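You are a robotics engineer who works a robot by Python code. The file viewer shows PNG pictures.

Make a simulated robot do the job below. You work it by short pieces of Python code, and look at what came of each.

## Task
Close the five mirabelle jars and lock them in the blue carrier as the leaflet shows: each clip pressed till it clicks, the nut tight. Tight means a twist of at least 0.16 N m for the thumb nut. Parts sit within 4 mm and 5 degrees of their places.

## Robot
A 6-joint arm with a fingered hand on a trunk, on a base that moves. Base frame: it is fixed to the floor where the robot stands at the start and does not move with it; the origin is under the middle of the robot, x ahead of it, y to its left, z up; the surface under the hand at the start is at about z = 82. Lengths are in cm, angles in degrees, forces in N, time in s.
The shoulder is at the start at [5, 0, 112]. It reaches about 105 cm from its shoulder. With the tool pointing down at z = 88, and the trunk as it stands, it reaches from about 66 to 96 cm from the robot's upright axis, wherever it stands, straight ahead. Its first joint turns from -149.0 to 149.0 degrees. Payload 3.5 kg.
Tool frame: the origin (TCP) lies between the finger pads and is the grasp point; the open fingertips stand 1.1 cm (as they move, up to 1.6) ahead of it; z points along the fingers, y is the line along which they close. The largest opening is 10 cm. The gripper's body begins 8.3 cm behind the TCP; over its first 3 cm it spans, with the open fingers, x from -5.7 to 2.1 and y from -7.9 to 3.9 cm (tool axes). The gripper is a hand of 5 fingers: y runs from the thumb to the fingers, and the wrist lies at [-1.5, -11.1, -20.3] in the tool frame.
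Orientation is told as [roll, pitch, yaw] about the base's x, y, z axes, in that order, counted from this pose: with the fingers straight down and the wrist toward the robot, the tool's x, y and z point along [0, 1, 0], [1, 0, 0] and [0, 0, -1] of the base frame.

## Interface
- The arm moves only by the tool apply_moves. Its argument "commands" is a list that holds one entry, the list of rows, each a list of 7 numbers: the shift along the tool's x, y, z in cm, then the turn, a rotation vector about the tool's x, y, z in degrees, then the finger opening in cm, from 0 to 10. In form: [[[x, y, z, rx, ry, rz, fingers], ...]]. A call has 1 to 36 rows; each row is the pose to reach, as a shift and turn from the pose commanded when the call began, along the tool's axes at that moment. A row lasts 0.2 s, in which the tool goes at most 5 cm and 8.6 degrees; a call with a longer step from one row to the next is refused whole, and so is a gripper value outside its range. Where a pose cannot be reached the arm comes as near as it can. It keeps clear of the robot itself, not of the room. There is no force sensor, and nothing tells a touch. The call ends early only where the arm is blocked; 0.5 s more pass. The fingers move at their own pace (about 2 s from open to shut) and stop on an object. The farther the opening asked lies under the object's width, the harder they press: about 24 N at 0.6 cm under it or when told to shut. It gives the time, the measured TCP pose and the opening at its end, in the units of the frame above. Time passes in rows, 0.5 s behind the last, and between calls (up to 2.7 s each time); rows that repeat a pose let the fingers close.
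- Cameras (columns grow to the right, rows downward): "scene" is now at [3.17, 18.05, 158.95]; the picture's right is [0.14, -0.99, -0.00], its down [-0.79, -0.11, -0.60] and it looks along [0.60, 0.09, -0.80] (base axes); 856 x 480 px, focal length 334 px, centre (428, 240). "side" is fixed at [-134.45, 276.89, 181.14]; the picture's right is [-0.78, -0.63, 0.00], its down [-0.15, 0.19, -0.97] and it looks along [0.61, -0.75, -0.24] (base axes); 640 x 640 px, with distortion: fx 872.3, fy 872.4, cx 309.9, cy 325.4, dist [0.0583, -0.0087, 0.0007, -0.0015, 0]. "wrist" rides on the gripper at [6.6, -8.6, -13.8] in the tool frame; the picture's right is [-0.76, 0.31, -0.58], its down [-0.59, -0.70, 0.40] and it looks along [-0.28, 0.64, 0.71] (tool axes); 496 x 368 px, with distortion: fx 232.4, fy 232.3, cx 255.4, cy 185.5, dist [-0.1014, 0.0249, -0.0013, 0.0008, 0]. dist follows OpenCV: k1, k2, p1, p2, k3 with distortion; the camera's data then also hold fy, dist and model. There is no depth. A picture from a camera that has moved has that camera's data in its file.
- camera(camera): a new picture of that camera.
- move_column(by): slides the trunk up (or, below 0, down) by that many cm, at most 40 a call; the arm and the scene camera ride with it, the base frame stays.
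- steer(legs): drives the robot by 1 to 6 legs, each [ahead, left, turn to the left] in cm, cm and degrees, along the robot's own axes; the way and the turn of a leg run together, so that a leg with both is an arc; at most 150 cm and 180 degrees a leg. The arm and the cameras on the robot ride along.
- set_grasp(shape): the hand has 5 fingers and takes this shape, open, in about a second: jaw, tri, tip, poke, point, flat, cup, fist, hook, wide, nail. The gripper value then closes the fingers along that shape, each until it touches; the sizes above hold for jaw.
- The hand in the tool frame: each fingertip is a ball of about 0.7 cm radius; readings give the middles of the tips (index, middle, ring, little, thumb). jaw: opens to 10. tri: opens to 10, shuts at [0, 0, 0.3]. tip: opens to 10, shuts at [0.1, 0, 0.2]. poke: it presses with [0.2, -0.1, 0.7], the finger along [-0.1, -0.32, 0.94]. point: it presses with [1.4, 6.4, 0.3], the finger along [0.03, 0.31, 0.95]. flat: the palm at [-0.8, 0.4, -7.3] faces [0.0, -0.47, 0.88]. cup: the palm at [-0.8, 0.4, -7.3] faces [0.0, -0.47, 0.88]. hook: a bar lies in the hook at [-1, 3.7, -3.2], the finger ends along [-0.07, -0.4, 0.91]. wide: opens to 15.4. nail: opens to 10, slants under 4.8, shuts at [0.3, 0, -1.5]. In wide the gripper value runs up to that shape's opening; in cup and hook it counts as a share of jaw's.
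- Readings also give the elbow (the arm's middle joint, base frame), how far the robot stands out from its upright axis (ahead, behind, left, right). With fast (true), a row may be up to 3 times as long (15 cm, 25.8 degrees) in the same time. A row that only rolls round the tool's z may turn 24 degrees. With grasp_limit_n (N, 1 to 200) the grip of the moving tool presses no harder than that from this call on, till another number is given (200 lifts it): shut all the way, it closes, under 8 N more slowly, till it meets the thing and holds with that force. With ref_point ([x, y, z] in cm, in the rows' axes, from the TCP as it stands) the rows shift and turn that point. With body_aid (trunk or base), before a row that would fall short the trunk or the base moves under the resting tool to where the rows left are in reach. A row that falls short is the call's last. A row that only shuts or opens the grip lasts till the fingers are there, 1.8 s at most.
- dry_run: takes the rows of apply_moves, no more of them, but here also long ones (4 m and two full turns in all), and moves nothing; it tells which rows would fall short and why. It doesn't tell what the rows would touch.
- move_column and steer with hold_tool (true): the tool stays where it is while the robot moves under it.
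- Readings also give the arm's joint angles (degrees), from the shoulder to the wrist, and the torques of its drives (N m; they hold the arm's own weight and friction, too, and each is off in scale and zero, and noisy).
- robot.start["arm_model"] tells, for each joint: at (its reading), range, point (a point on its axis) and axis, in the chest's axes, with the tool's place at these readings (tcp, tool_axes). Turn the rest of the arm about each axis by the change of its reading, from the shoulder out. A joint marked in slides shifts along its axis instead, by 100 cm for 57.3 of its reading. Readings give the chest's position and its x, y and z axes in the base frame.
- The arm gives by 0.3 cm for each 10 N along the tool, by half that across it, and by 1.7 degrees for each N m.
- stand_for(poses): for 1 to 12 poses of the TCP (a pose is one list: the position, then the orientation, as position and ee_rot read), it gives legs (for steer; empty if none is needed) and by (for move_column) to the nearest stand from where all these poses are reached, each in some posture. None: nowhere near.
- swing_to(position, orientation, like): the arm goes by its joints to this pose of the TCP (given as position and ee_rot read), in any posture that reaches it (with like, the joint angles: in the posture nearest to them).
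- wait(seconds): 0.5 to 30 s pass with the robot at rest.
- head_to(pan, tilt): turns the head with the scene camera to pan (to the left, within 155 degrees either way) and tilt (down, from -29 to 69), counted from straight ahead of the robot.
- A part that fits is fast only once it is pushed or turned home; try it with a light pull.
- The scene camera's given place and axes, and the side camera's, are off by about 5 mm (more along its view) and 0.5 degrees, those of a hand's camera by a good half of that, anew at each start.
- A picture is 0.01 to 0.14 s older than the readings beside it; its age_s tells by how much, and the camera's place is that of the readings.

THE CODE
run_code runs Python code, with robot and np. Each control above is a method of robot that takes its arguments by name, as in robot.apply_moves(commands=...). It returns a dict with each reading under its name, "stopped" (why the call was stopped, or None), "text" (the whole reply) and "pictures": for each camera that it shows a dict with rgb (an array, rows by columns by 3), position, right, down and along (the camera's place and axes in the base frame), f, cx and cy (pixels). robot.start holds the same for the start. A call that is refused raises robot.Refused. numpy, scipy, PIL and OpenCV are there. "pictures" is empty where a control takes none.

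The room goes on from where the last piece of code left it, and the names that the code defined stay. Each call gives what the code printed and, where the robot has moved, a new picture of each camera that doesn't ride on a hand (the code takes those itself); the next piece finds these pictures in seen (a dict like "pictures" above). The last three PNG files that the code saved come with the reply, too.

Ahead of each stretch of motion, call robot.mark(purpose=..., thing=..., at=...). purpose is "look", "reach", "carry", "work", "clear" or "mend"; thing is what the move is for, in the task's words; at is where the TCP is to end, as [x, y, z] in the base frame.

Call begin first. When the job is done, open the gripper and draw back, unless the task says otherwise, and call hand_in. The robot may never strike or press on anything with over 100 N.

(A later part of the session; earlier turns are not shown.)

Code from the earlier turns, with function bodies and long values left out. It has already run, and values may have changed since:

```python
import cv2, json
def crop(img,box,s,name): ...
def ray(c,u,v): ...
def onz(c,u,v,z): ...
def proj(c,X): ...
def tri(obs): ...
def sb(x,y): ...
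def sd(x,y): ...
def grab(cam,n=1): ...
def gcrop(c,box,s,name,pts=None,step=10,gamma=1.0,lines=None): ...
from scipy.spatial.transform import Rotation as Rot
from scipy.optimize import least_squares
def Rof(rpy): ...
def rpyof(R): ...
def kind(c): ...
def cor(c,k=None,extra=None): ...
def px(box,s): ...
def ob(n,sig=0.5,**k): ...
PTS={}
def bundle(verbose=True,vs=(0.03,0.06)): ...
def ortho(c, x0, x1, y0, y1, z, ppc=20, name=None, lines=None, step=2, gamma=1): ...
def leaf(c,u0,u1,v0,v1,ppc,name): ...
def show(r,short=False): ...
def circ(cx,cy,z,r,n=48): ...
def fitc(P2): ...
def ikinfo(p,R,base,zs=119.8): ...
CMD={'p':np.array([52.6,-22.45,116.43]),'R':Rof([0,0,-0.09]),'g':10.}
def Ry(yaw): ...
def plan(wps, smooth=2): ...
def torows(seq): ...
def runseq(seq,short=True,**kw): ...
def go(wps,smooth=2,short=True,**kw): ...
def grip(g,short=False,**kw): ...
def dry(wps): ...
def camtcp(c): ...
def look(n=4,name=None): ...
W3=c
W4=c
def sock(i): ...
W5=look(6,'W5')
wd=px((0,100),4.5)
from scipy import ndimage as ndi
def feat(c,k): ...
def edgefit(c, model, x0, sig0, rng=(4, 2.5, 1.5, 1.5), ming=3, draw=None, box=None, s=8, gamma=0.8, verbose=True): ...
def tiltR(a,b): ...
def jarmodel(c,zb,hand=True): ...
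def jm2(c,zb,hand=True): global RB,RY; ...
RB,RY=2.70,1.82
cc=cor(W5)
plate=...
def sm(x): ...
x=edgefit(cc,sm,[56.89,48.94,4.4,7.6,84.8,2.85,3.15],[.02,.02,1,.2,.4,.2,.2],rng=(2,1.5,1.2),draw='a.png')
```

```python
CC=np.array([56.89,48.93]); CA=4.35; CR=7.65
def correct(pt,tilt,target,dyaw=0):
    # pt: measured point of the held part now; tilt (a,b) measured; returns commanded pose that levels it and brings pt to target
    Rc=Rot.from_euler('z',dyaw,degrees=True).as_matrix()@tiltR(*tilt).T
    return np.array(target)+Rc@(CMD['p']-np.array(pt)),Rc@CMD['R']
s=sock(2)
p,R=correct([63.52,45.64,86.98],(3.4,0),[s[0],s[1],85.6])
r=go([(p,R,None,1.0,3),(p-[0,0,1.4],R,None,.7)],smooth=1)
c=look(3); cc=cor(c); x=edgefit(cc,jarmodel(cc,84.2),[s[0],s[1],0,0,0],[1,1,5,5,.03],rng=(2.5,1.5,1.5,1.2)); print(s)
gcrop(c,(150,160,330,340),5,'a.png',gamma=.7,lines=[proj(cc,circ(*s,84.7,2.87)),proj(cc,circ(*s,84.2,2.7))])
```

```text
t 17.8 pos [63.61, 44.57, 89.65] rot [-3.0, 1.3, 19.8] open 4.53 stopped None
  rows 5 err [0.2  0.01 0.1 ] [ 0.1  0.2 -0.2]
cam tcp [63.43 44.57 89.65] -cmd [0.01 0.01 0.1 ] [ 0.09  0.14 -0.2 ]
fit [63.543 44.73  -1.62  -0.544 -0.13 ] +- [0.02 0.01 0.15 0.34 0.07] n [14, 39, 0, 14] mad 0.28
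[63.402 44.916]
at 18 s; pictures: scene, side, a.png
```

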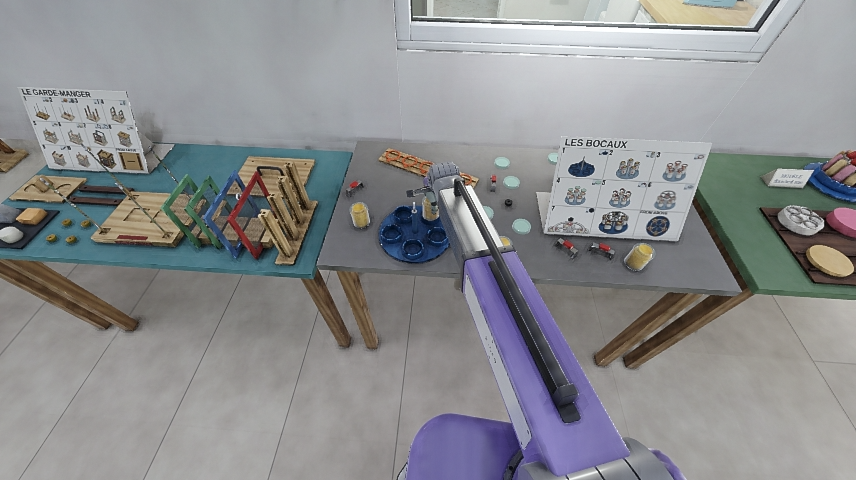

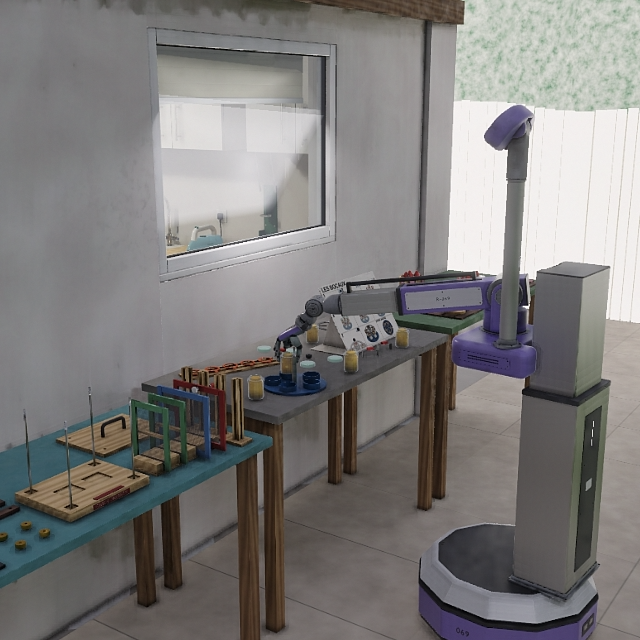

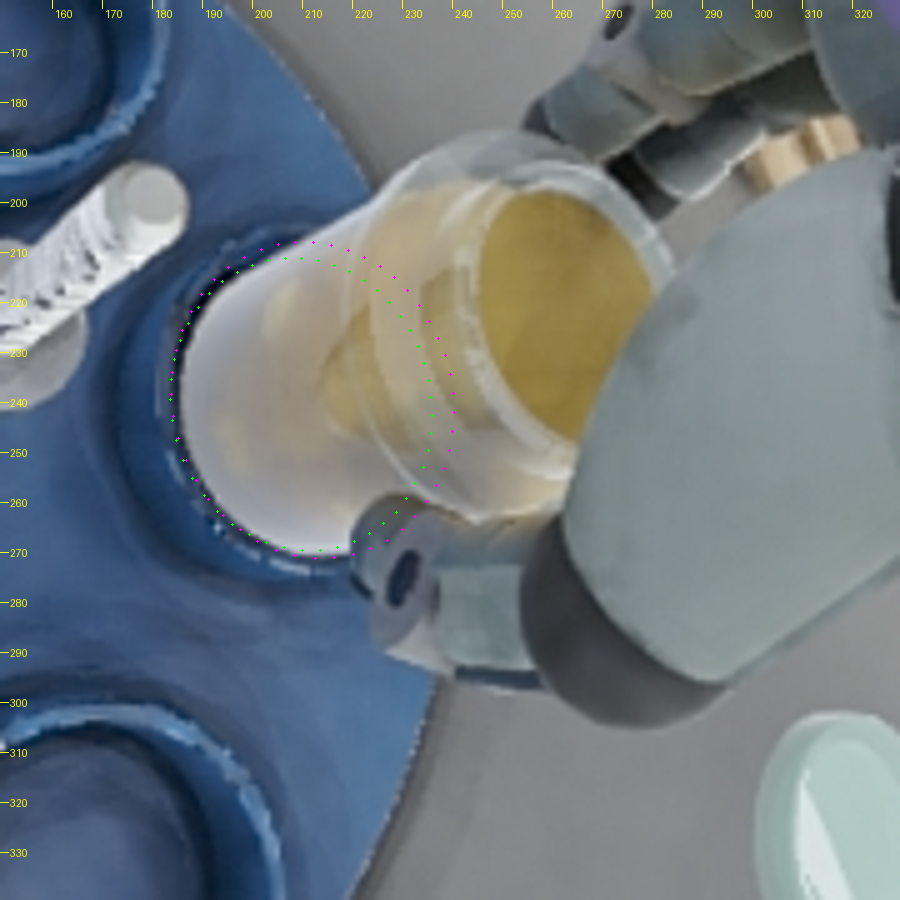

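```python
r=go([(CMD['p']+[-0.03,0.12,-1.7],None,None,.7)],smooth=1,short=False)
c=look(3); cc=cor(c)
gcrop(c,(150,160,330,340),5,'a.png',gamma=.7,lines=[proj(cc,circ(*s,84.7,2.87)),proj(cc,circ(*s,82.55+7.42,1.82))])
```

```text
t 19.0 pos [63.42, 44.66, 88.25] rot [-3.1, 1.1, 19.7] open 4.53 stopped None
 tips [[0.79, 3.13, 0.44], [-0.79, 2.74, 0.42], [-2.3, -1.9, -5.48], [-3.33, -1.77, -6.22], [0.12, -3.19, 0.33]]
 q [-21.2, 80.6, 0.0, 10.7, -4.5, -44.7, 2.5] tau [-0.38, 12.3, -0.77, -2.68, 0.46, 0.12, 0.16]
 base [-13.18, 16.96, 0.0] chest [-12.94, 17.02, 119.88] -0.09
  rows 4 err [ 0.04 -0.02  0.4 ] [ 0.1 -0.  -0.3]
cam tcp [63.46 44.5  88.17] -cmd [ 0.08 -0.18  0.32] [-0.02  0.02 -0.21]
at 19 s; pictures: scene, side, a.png
```

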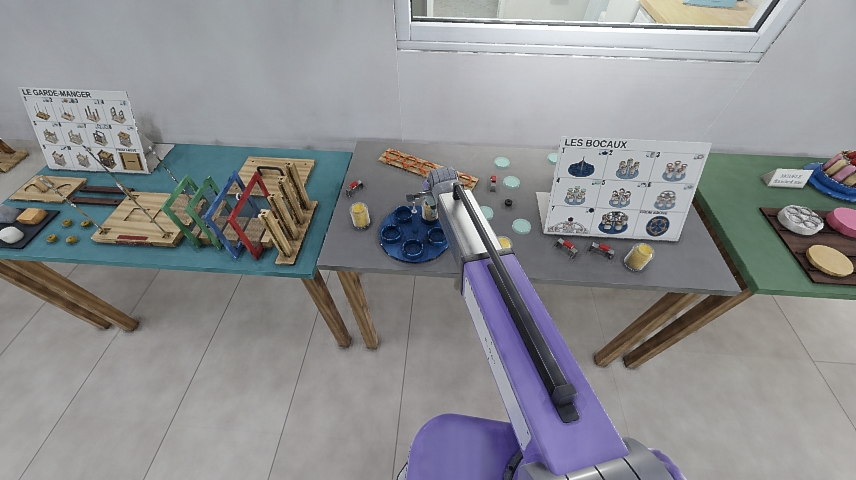

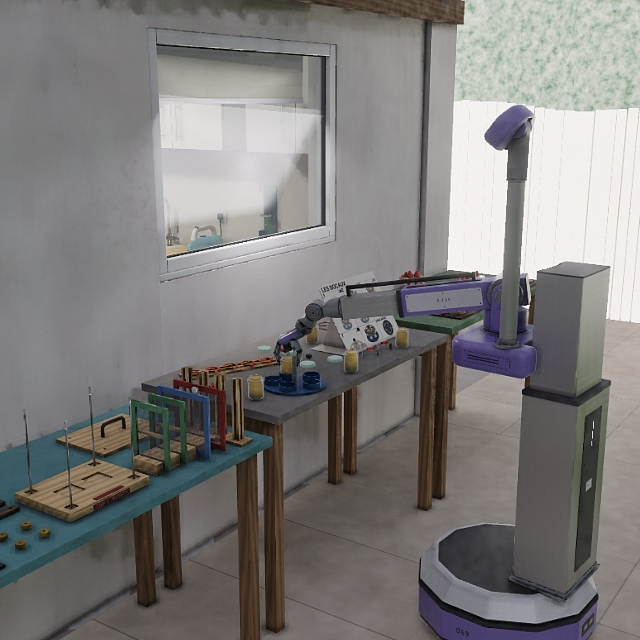

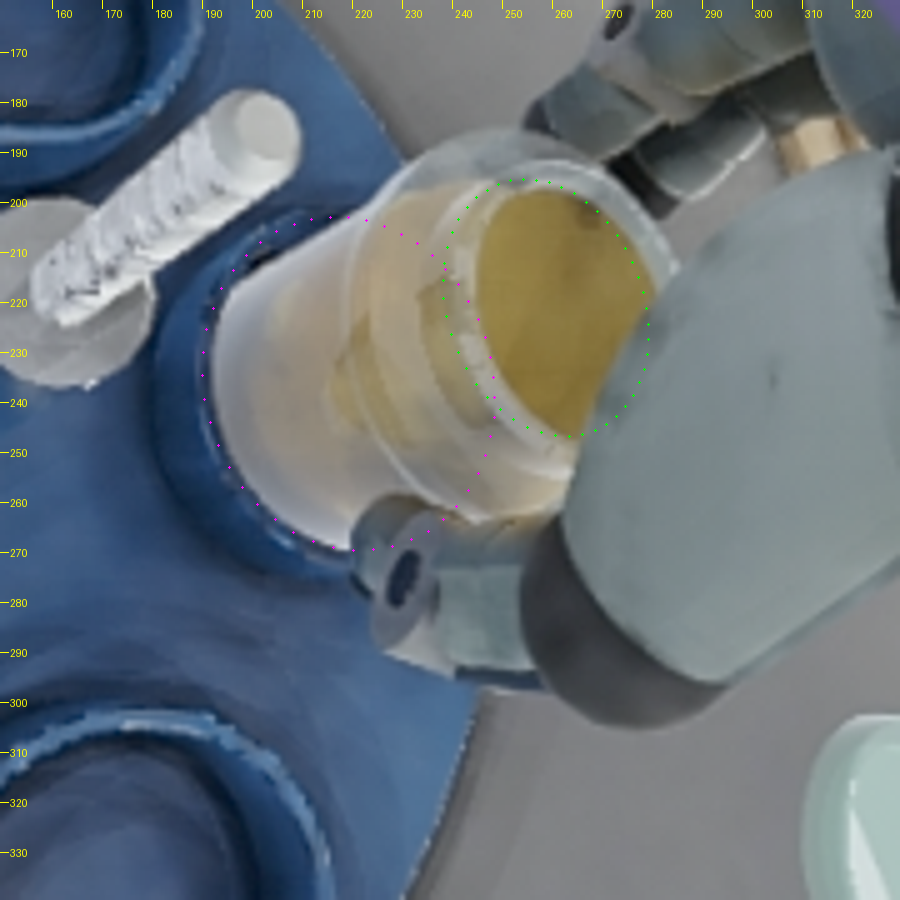

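```python
robot.mark(purpose='clear',thing='first mirabelle jar',at=[63.4,44.7,92])
r=grip(7.6,short=True)
r=go([(CMD['p']+[0,0,4.2],20,None,2.5)],smooth=1)
W6=look(4,'W6'); cc=cor(W6)
gcrop(W6,(100,160,300,330),5,'a.png',gamma=.7,lines=[proj(cc,circ(*s,84.7,2.87)),proj(cc,circ(*s,82.9+7.42,1.82)),proj(cc,circ(*s,82.9+6.7,2.93))])
```

```text
t 20.8 pos [63.4, 44.62, 87.9] rot [-3.1, 1.3, 19.8] open 7.67 stopped None
  rows 1 err [ 0.02 -0.06  0.05] [ 0.   0.2 -0.2]
t 21.8 pos [63.4, 44.62, 92.11] rot [0.1, 0.2, 19.7] open 7.68 stopped None
  rows 3 err [ 0.02 -0.06  0.06] [ 0.   0.2 -0.3]
cam tcp [63.23 44.56 92.14] -cmd [-0.15 -0.12  0.09] [-0.02  0.11 -0.17]
at 22 s; pictures: scene, side, a.png
```

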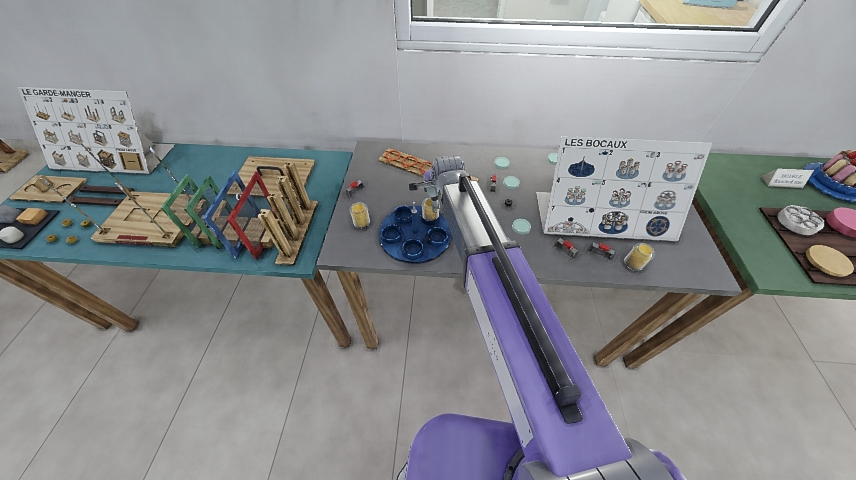

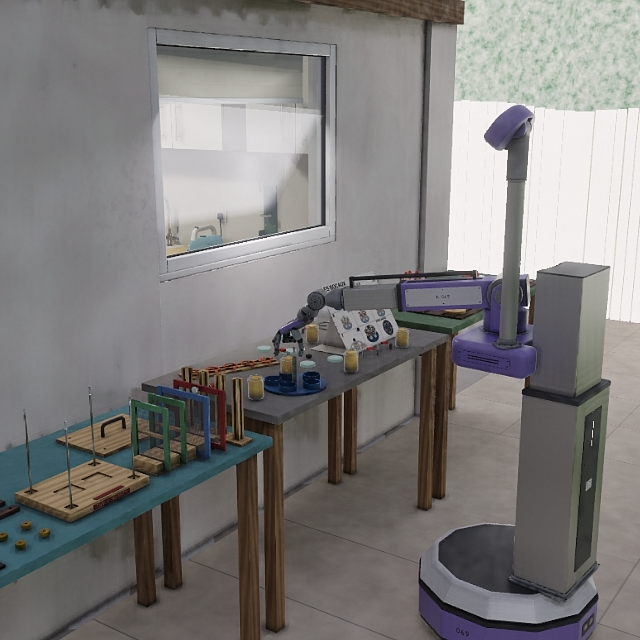

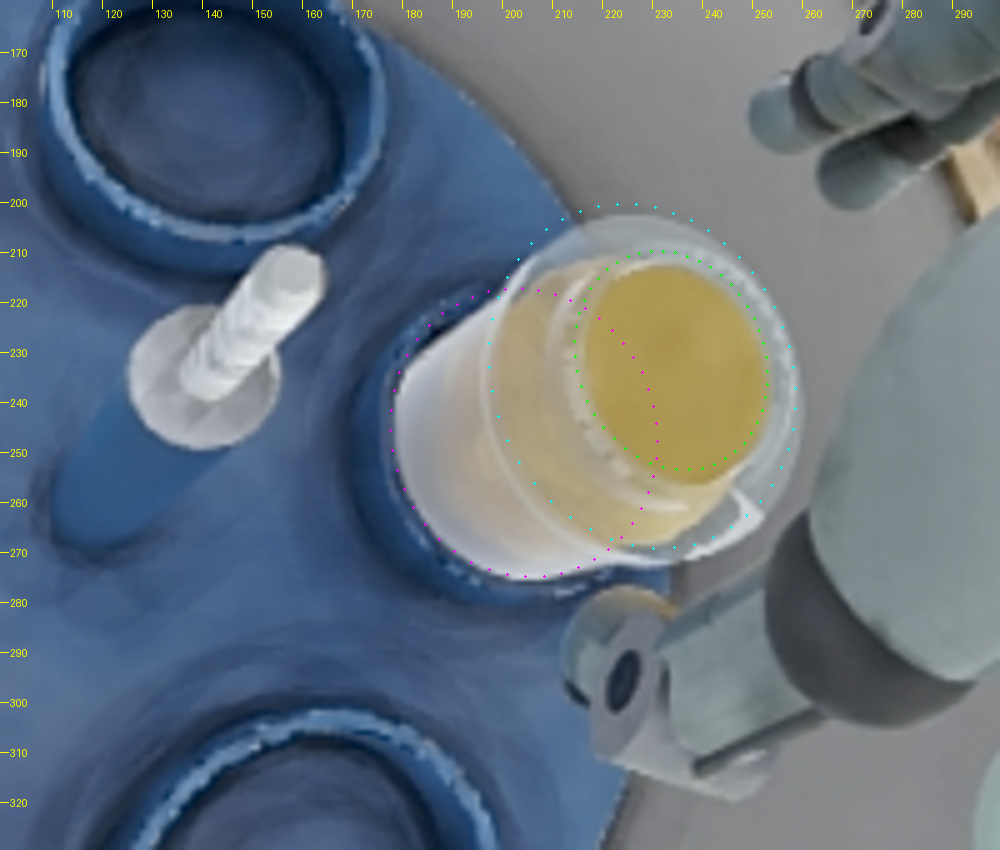

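```python
def jarup(c,zb,xy,draw='a.png',body=True):
    cp=np.array(c['position'])
    def m(x):
        o=np.array([x[0],x[1],zb+x[2]]); v=cp-o; a0=np.arctan2(v[1],v[0])
        def arc(r,z,a1,a2,n=30): a=a0+np.radians(np.linspace(a1,a2,n)); return o+np.stack([r*np.cos(a),r*np.sin(a),0*a+z],1)
        out=[(arc(1.75,7.35,95,265),'yel',1,o+[0,0,7.35],None),(arc(2.95,6.62,85,275,40),'lum',1,o+[0,0,6.6],None)]
        if body: out.append((arc(2.7,0.05,-65,65),'lum',1,o+[0,0,2],None))
        return out
    x=edgefit(c,m,[xy[0],xy[1],0],[1,1,.03],rng=(5,3,2,1.5),draw=draw); return x[:2]
J=PTS['J3'][:2]
robot.mark(purpose='reach',thing='second mirabelle jar',at=[*J,87.3])
r=go([([63.3,43.5,97.5],None,8,4),([J[0]+.3,J[1]+3,97],-20,None,4.8),([J[0],J[1],92.3],-20,None,3.5)])
c=look(4); xy=jarup(cor(c),82.05,J); print(xy,J)
```

```text
t 26.6 pos [54.7, -18.04, 92.19] rot [0.0, 0.0, -19.8] open 8.03 stopped None
  rows 18 err [-0.08  0.15 -0.11] [0.  0.  0.2]
cam tcp [ 54.75 -18.26  92.1 ] -cmd [-0.03 -0.07 -0.2 ] [-0.15  0.03  0.26]
fit [ 54.939 -18.482  -0.31 ] +- [0.01 0.01 0.03] n [30, 33, 30] mad 0.15
[ 54.939 -18.482] [ 54.78  -18.187]
at 27 s; pictures: scene, side, a.png
```

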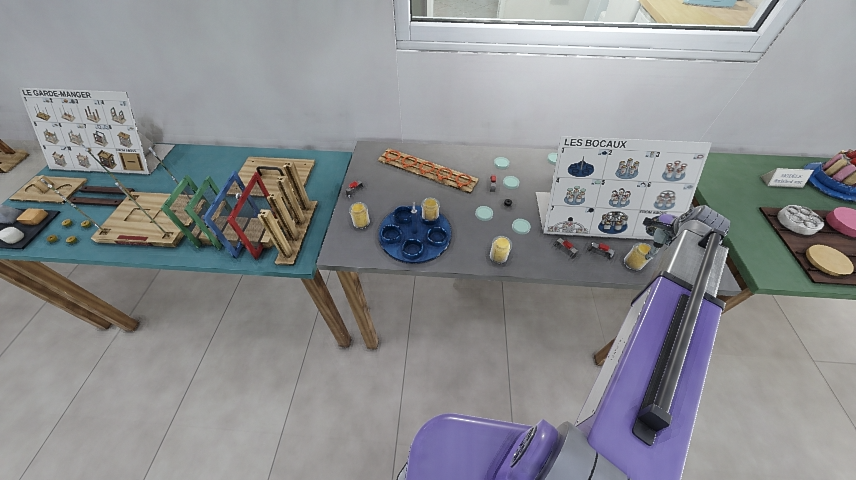

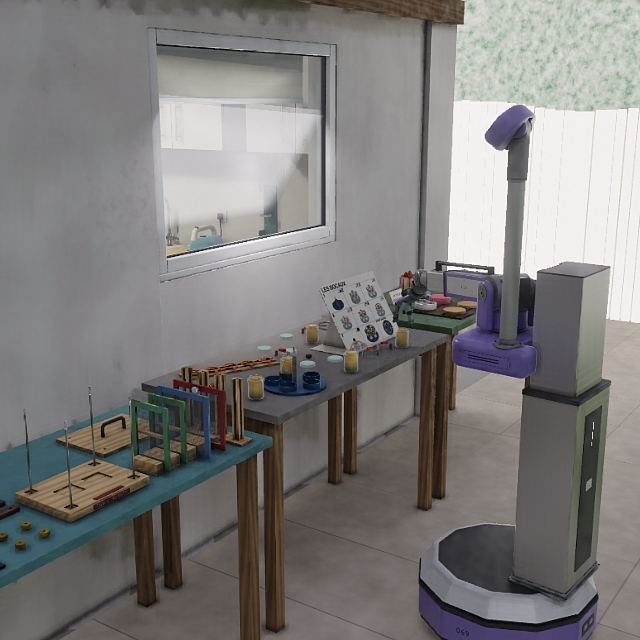

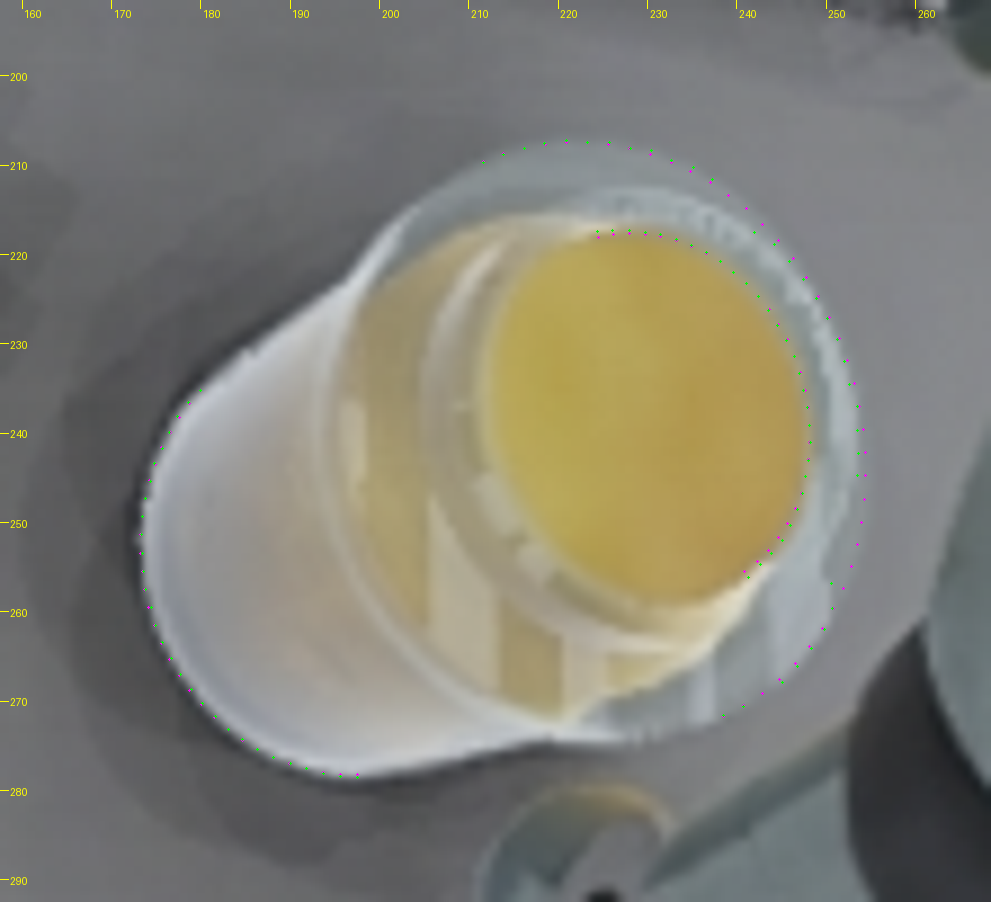

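```python
import inspect
_ls=least_squares
def edgefit(c,model,x0,sig0,rng=(4,2.5,1.5,1.5),ming=3,draw=None,box=None,s=8,gamma=.8,verbose=True):
    x0=np.array(x0,float); x=x0.copy(); F={}; sig0=np.array(sig0,float)
    for rg in rng:
        M=model(x); obs=[]
        for j,(C,fk,pol,inp,keep) in enumerate(M):
            if fk not in F: F[fk]=feat(c,fk)
            uv=proj(c,C); t=np.gradient(uv,axis=0); t/=np.linalg.norm(t,axis=1)[:,None]+1e-9; n=np.stack([t[:,1],-t[:,0]],1)
            n*=np.sign(((uv-proj(c,inp))*n).sum(1))[:,None]
            ds=np.arange(-rg-.5,rg+.51,.25); Q=uv[:,None]+ds[None,:,None]*n[:,None]
            v=ndi.map_coordinates(F[fk],[Q[...,1],Q[...,0]],order=3,mode='nearest'); g=(v[:,:-4]-v[:,4:]); g=np.abs(g) if pol==0 else g*pol; d2=ds[2:-2]
            k=g.argmax(1); gm=g.max(1); ok=(gm>ming)&(k>0)&(k<g.shape[1]-1)&(uv[:,0]>2)&(uv[:,1]>2)&(uv[:,0]<c['rgb'].shape[1]-3)&(uv[:,1]<c['rgb'].shape[0]-3)
            if keep is not None: ok&=keep(uv) if callable(keep) else keep
            if ok.sum()>3: ok&=gm>0.3*np.percentile(gm[ok],75)
            i=np.where(ok)[0]; kk=k[i]; a,b,cc_=g[i,kk-1],g[i,kk],g[i,kk+1]; d=d2[kk]+.25*.5*(a-cc_)/(a-2*b+cc_-1e-9)
            obs.append((i,uv[i]+d[:,None]*n[i],n[i]))
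        def er(y): return np.concatenate([((proj(c,m[0])[i]-q)*n).sum(1) for m,(i,q,n) in zip(model(y),obs)])
        sc=max(.5,rg/3)
        def f(y):
            e=er(y); return np.r_[np.sign(e)*sc*np.sqrt(np.log1p((e/sc)**2))/0.7,(y-x0)/sig0]
        sol=least_squares(f,x,x_scale=sig0); x=sol.x
    res=er(x); sd_=np.sqrt(np.diag(np.linalg.pinv(sol.jac.T@sol.jac)))
    if verbose: print('fit',x.round(3),'+-',sd_.round(2),'n',[len(o[0]) for o in obs],'mad',np.median(np.abs(res)).round(2))
    if draw:
        L=[proj(c,m[0]) for m in model(x)]; A=np.vstack(L)
        if box is None: box=(max(A[:,0].min()-15,0),max(A[:,1].min()-15,0),min(A[:,0].max()+15,c['rgb'].shape[1]),min(A[:,1].max()+15,c['rgb'].shape[0])); s=min(900/(box[2]-box[0]),750/(box[3]-box[1]))
        gcrop(c,box,s,draw,gamma=gamma,lines=[A,np.vstack([o[1] for o in obs])])
    return x
xy=jarup(cor(c),82.05,J,draw=None); W7=c
g=(xy+J)/2
r=go([([*g,87.3],None,None,2.2)],smooth=1); r=grip(0,grasp_limit_n=16)
Wg=look(3); cc=cor(Wg); xg=edgefit(cc,jarmodel(cc,82.05),[*g,0,0,0],[1,1,5,5,.03],rng=(2.5,1.5,1.5,1.2),draw='b.png')
assert 4.2<r['opening']<6 and np.linalg.norm(xg[:2]-g)<.6
s=sock(3)
robot.mark(purpose='carry',thing='second mirabelle jar',at=[s[0],s[1],88.2])
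r=go([([*g,90],None,None,2.0),([g[0]+.2,g[1]+.7,98],None,None,4),([s[0]+1.5,s[1]-14,102.5],-30,None,4.8),([s[0]+.8,s[1]-1,101],-30,None,4),([s[0],s[1],97],-30,None,3.5),([s[0],s[1],91.8],-30,None,3)],short=False)
W8=look(4,'W8'); cc=cor(W8)
x=edgefit(cc,jarmodel(cc,82.05+camtcp(W8)[0][2]-camtcp(Wg)[0][2]),[*camtcp(W8)[0][:2],0,0,0],[1,1,5,5,.05],rng=(4,2.5,1.5,1.2),draw='a.png')
gcrop(W8,(0,0,496,368),2.5,'c.png',step=20,gamma=.8,lines=[proj(cc,circ(*sock(i),84.7,3.0)) for i in range(5)])
```

```text
fit [ 54.844 -18.346  -0.051] +- [0.02 0.02 0.03] n [30, 34, 30] mad 0.43
t 27.8 pos [54.73, -18.14, 87.3] rot [0.0, -0.1, -19.8] open 8.03 stopped None
  rows 4 err [-0.08  0.13  0.  ] [-0.  -0.1  0.2]
t 30.2 pos [54.7, -18.13, 87.31] rot [0.0, 0.1, -19.8] open 5.21 stopped None
 tips [[0.81, 3.36, 0.44], [-0.85, 2.94, 0.47], [-2.34, -1.86, -4.81], [-3.29, -1.82, -5.69], [0.06, -3.22, 0.33]]
 q [32.1, 78.9, 0.0, 8.2, 10.9, -43.1, -18.0] tau [-0.05, 16.04, -1.32, -3.95, 0.61, 0.6, 0.37]
 base [-13.18, 16.96, 0.0] chest [-12.78, 16.84, 119.76] -0.09
  rows 1 err [-0.11  0.14  0.01] [0.  0.1 0.2]
cam tcp [ 54.67 -18.08  87.33] -cmd [-0.14  0.18  0.03] [-0.06  0.2   0.21]
fit [ 54.787 -18.151  -0.033  -0.067   0.006] +- [0.02 0.02 0.17 0.21 0.03] n [23, 36, 0, 14] mad 0.16
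t 36.1 pos [62.7, 53.78, 91.8] rot [0.0, 0.0, -30.2] open 5.03 stopped None
 tips [[0.83, 3.35, 0.44], [-0.85, 2.94, 0.47], [-2.32, -2.02, -5.58], [-3.23, -1.74, -6.3], [-0.02, -3.15, 0.3]]
 q [-34.4, 84.1, 0.0, 14.4, -35.3, -70.1, 72.7] tau [-0.28, 19.19, -0.1, -2.45, -0.54, 0.14, 0.3]
 base [-13.18, 16.96, 0.0] chest [-12.95, 17.01, 119.77] -0.09
  rows 24 err [-0.02 -0.1   0.  ] [ 0.   0.  -0.2]
cam tcp [62.46 53.62 91.73] -cmd [-0.26 -0.27 -0.07] [-0.06  0.04 -0.11]
fit [62.772 53.707  2.306 -2.008  0.017] +- [0.02 0.02 0.2  0.21 0.05] n [22, 38, 0, 14] mad 0.11
at 36 s; pictures: scene, side, b.png, a.png, c.png
```

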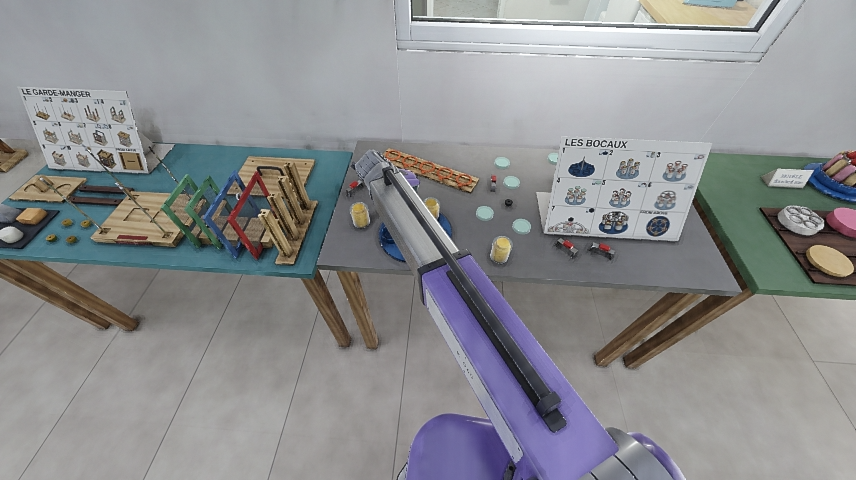

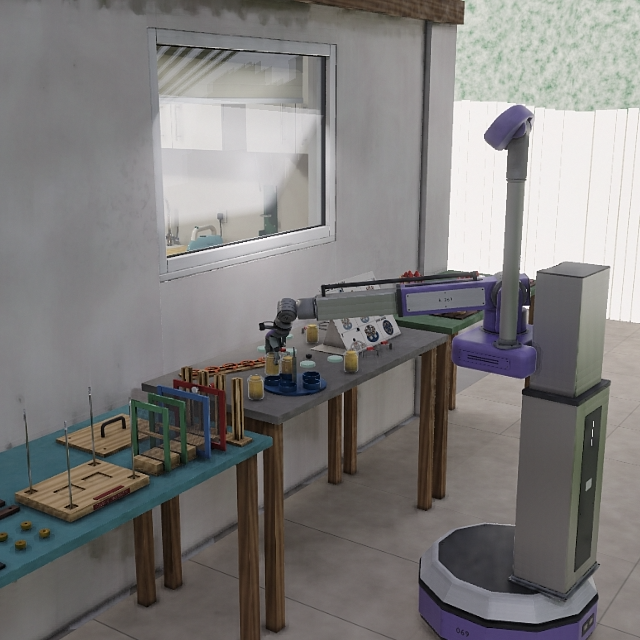

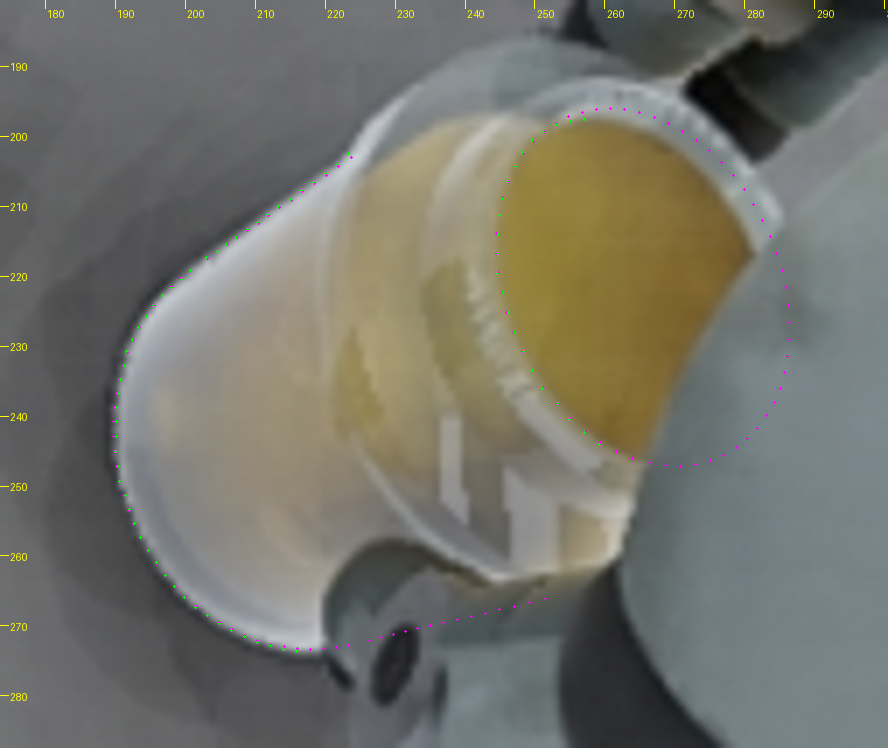

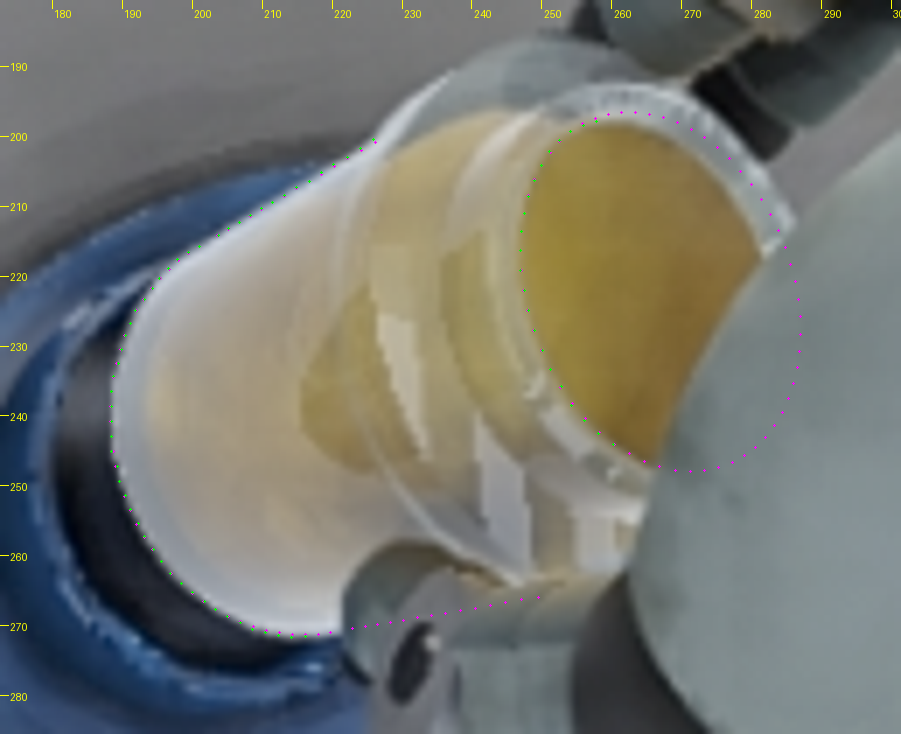

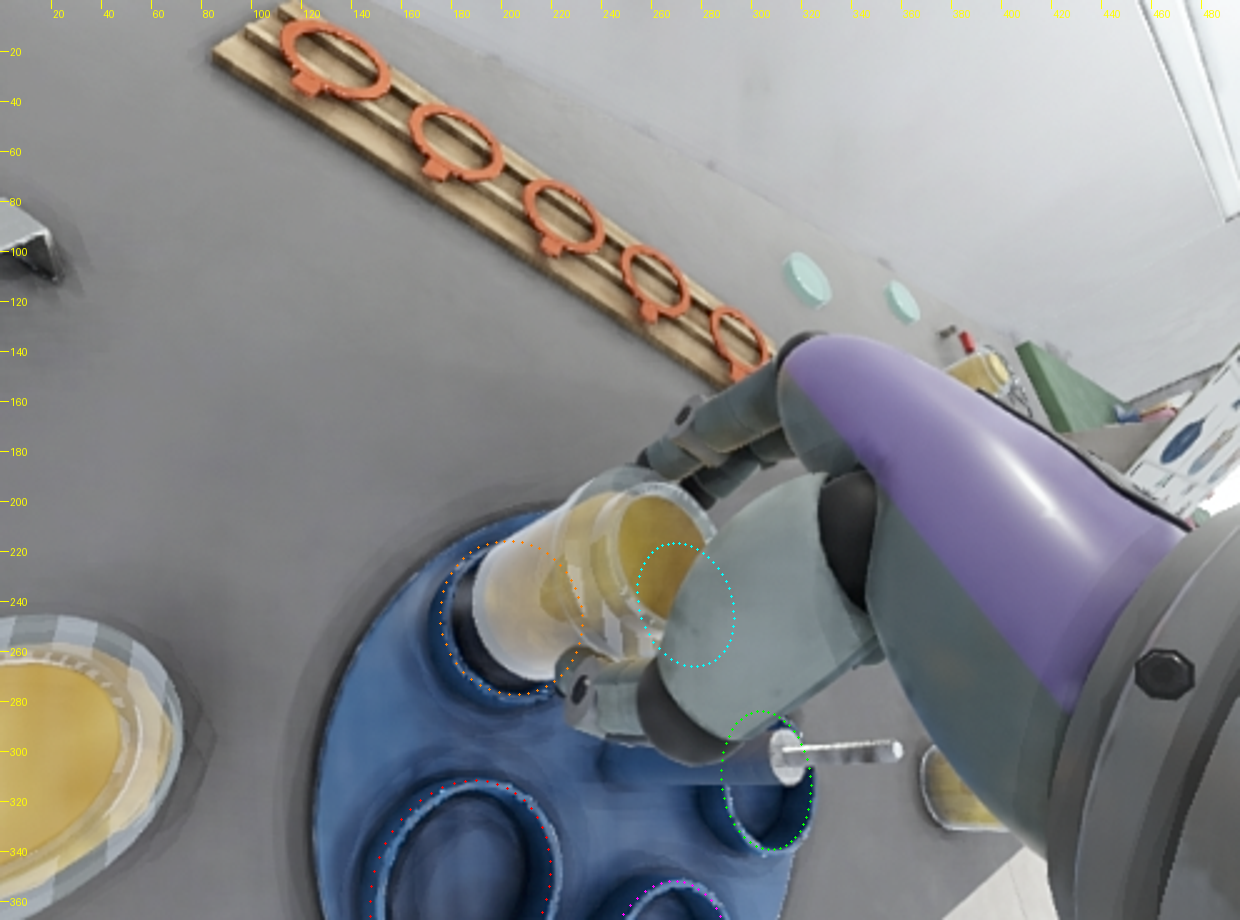

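```python
HANDPOLY=np.array([(250,180),(265,158),(305,140),(325,128),(390,150),(496,200),(496,368),(420,368),(418,345),(345,272),(290,305),(272,310),(245,303),(222,297),(215,268),(228,254),(255,256),(262,235),(280,215),(262,203)],np.int32)
def maskfn(polys):
    m=np.zeros((368,496),np.uint8)
    for p in polys: cv2.fillPoly(m,[np.array(p).round().astype(np.int32)],1)
    return lambda uv:m[np.clip(uv[:,1].round().astype(int),0,367),np.clip(uv[:,0].round().astype(int),0,495)]==0
def hull(c,P3): return cv2.convexHull(proj(c,P3).astype(np.float32))[:,0]
def cylh(c,xy,z0,z1,r): return hull(c,np.vstack([circ(*xy,z0,r,24),circ(*xy,z1,r,24)]))
def sockshift(c,free,occ,draw='a.png'):
    keep=maskfn([HANDPOLY,cylh(c,CC,83,96,1.3)]+occ)
    def m(x):
        out=[]
        for i in free:
            s=sock(i)+x[:2]; z=84.7+x[2]
            out.append((circ(*s,z,2.88,50),'lum',-1,[*s,z],keep)); out.append((circ(*s,z,3.15,50),'lum',1,[*s,z],keep))
        return out
    return edgefit(c,m,[0,0,0],[.5,.5,.1],rng=(4,2.5,1.5,1.2),draw=draw)
zb=82.05+camtcp(W8)[0][2]-camtcp(Wg)[0][2]
sh=sockshift(cc,[3,4,0],[cylh(cc,x[:2],zb,zb+7.4,2.85),cylh(cc,sock(2),83,90.4,3)])
```

```text
fit [-0.164 -0.273  0.014] +- [0.01 0.02 0.04] n [21, 20, 30, 29, 13, 15] mad 0.29
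at 36 s; pictures: a.png
```

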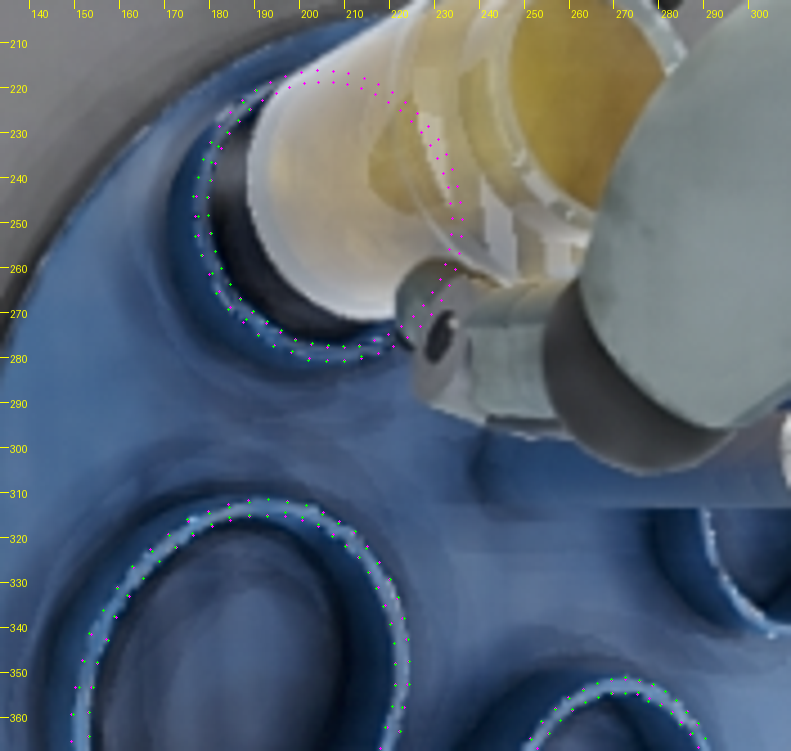

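```python
def seatjar(i,x,sh,zb):
    s=sock(i); pt=np.array([x[0]-sh[0],x[1]-sh[1],zb+x[4]-sh[2]])-0.05*CMD['R'][:,0]
    p,R=correct(pt,0.85*x[2:4],[s[0],s[1],85.5])
    r=go([(p,R,None,1.0,3),(p-[0,0,1.3],R,None,.7),(p-[0,0,2.7],R,None,.7)],smooth=1,short=False)
    c=look(3); cc=cor(c)
    gcrop(c,(150,160,330,340),4,'a.png',gamma=.7,lines=[proj(cc,circ(*s,84.7,2.87)),proj(cc,circ(*s,82.9+7.42,1.82))])
    return r
r=seatjar(3,x,sh,zb)
```

```text
t 37.7 pos [62.7, 54.01, 88.18] rot [-2.5, 0.4, -30.1] open 5.03 stopped None
 tips [[0.83, 3.35, 0.44], [-0.85, 2.94, 0.47], [-2.32, -2.02, -5.58], [-3.23, -1.74, -6.3], [-0.02, -3.15, 0.3]]
 q [-34.7, 81.5, 0.0, 15.3, -36.0, -70.1, 73.1] tau [-0.48, 17.49, -0.29, -3.1, -0.27, -0.11, 0.27]
 base [-13.18, 16.96, 0.0] chest [-12.96, 17.0, 119.77] -0.09
  rows 6 err [ 0.01 -0.    0.03] [-0.  -0.1 -0.1]
cam tcp [62.53 53.97 88.2 ] -cmd [-0.16 -0.04  0.05] [ 0.05 -0.03 -0.13]
at 38 s; pictures: scene, side, a.png
```

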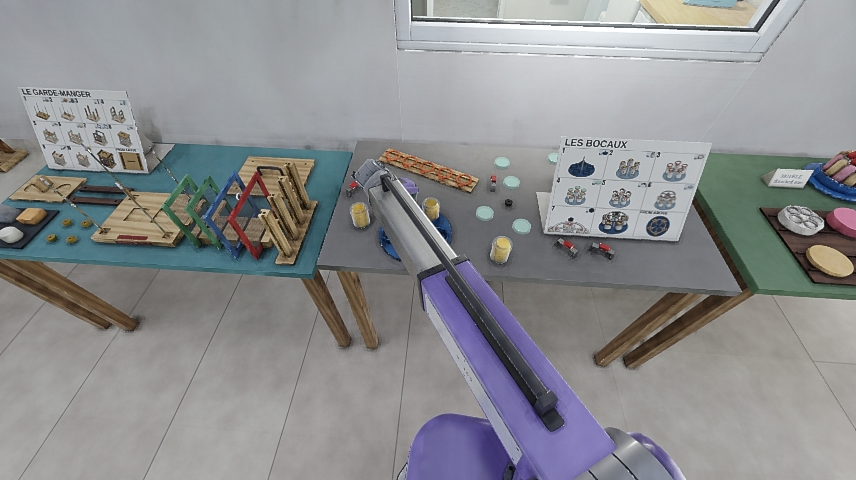

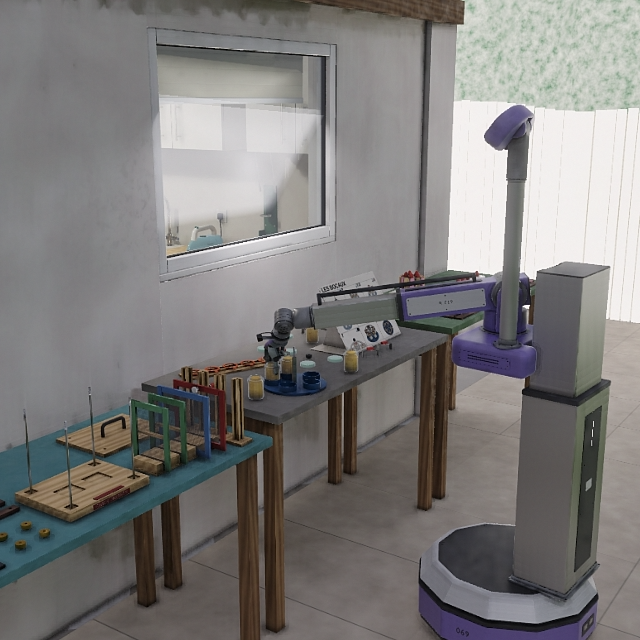

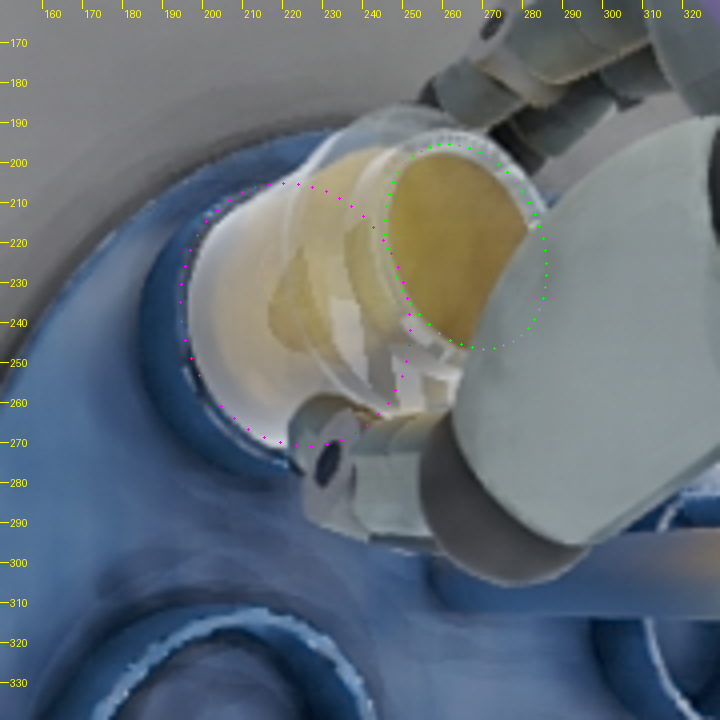

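```python
robot.mark(purpose='clear',thing='second mirabelle jar',at=[62.7,54,93])
r=grip(7.6,short=True)
J=PTS['J1'][:2]; print(J)
robot.mark(purpose='reach',thing='third mirabelle jar',at=[*J,87.3])
p=CMD['p']
r=go([([p[0],p[1],92.8],-30,None,3),([61.2,60,95],-5,8,3.5),([*J,94.3],22,None,3.5),([*J,92.3],22,None,3)])
W9=look(4,'W9'); xy=jarup(cor(W9),82.05,J); print(xy,J)
gcrop(W9,(0,0,496,368),2.5,'c.png',step=20,gamma=.8)
```

```text
t 39.5 pos [62.68, 54.02, 88.16] rot [-2.5, 0.4, -30.2] open 7.24 stopped None
  rows 1 err [-0.01  0.01  0.01] [-0.  -0.1 -0.2]
[58.8   67.351]
t 42.1 pos [58.83, 67.36, 92.44] rot [-0.2, 0.2, 22.1] open 7.98 stopped None
  rows 11 err [0.03 0.01 0.14] [-0.3  0.1  0.1]
cam tcp [58.68 67.33 92.53] -cmd [-0.12 -0.02  0.23] [-0.29  0.04  0.07]
fit [58.853 67.154 -0.005] +- [0.02 0.01 0.03] n [30, 39, 30] mad 0.25
[58.853 67.154] [58.8   67.351]
at 42 s; pictures: scene, side, a.png, c.png
```

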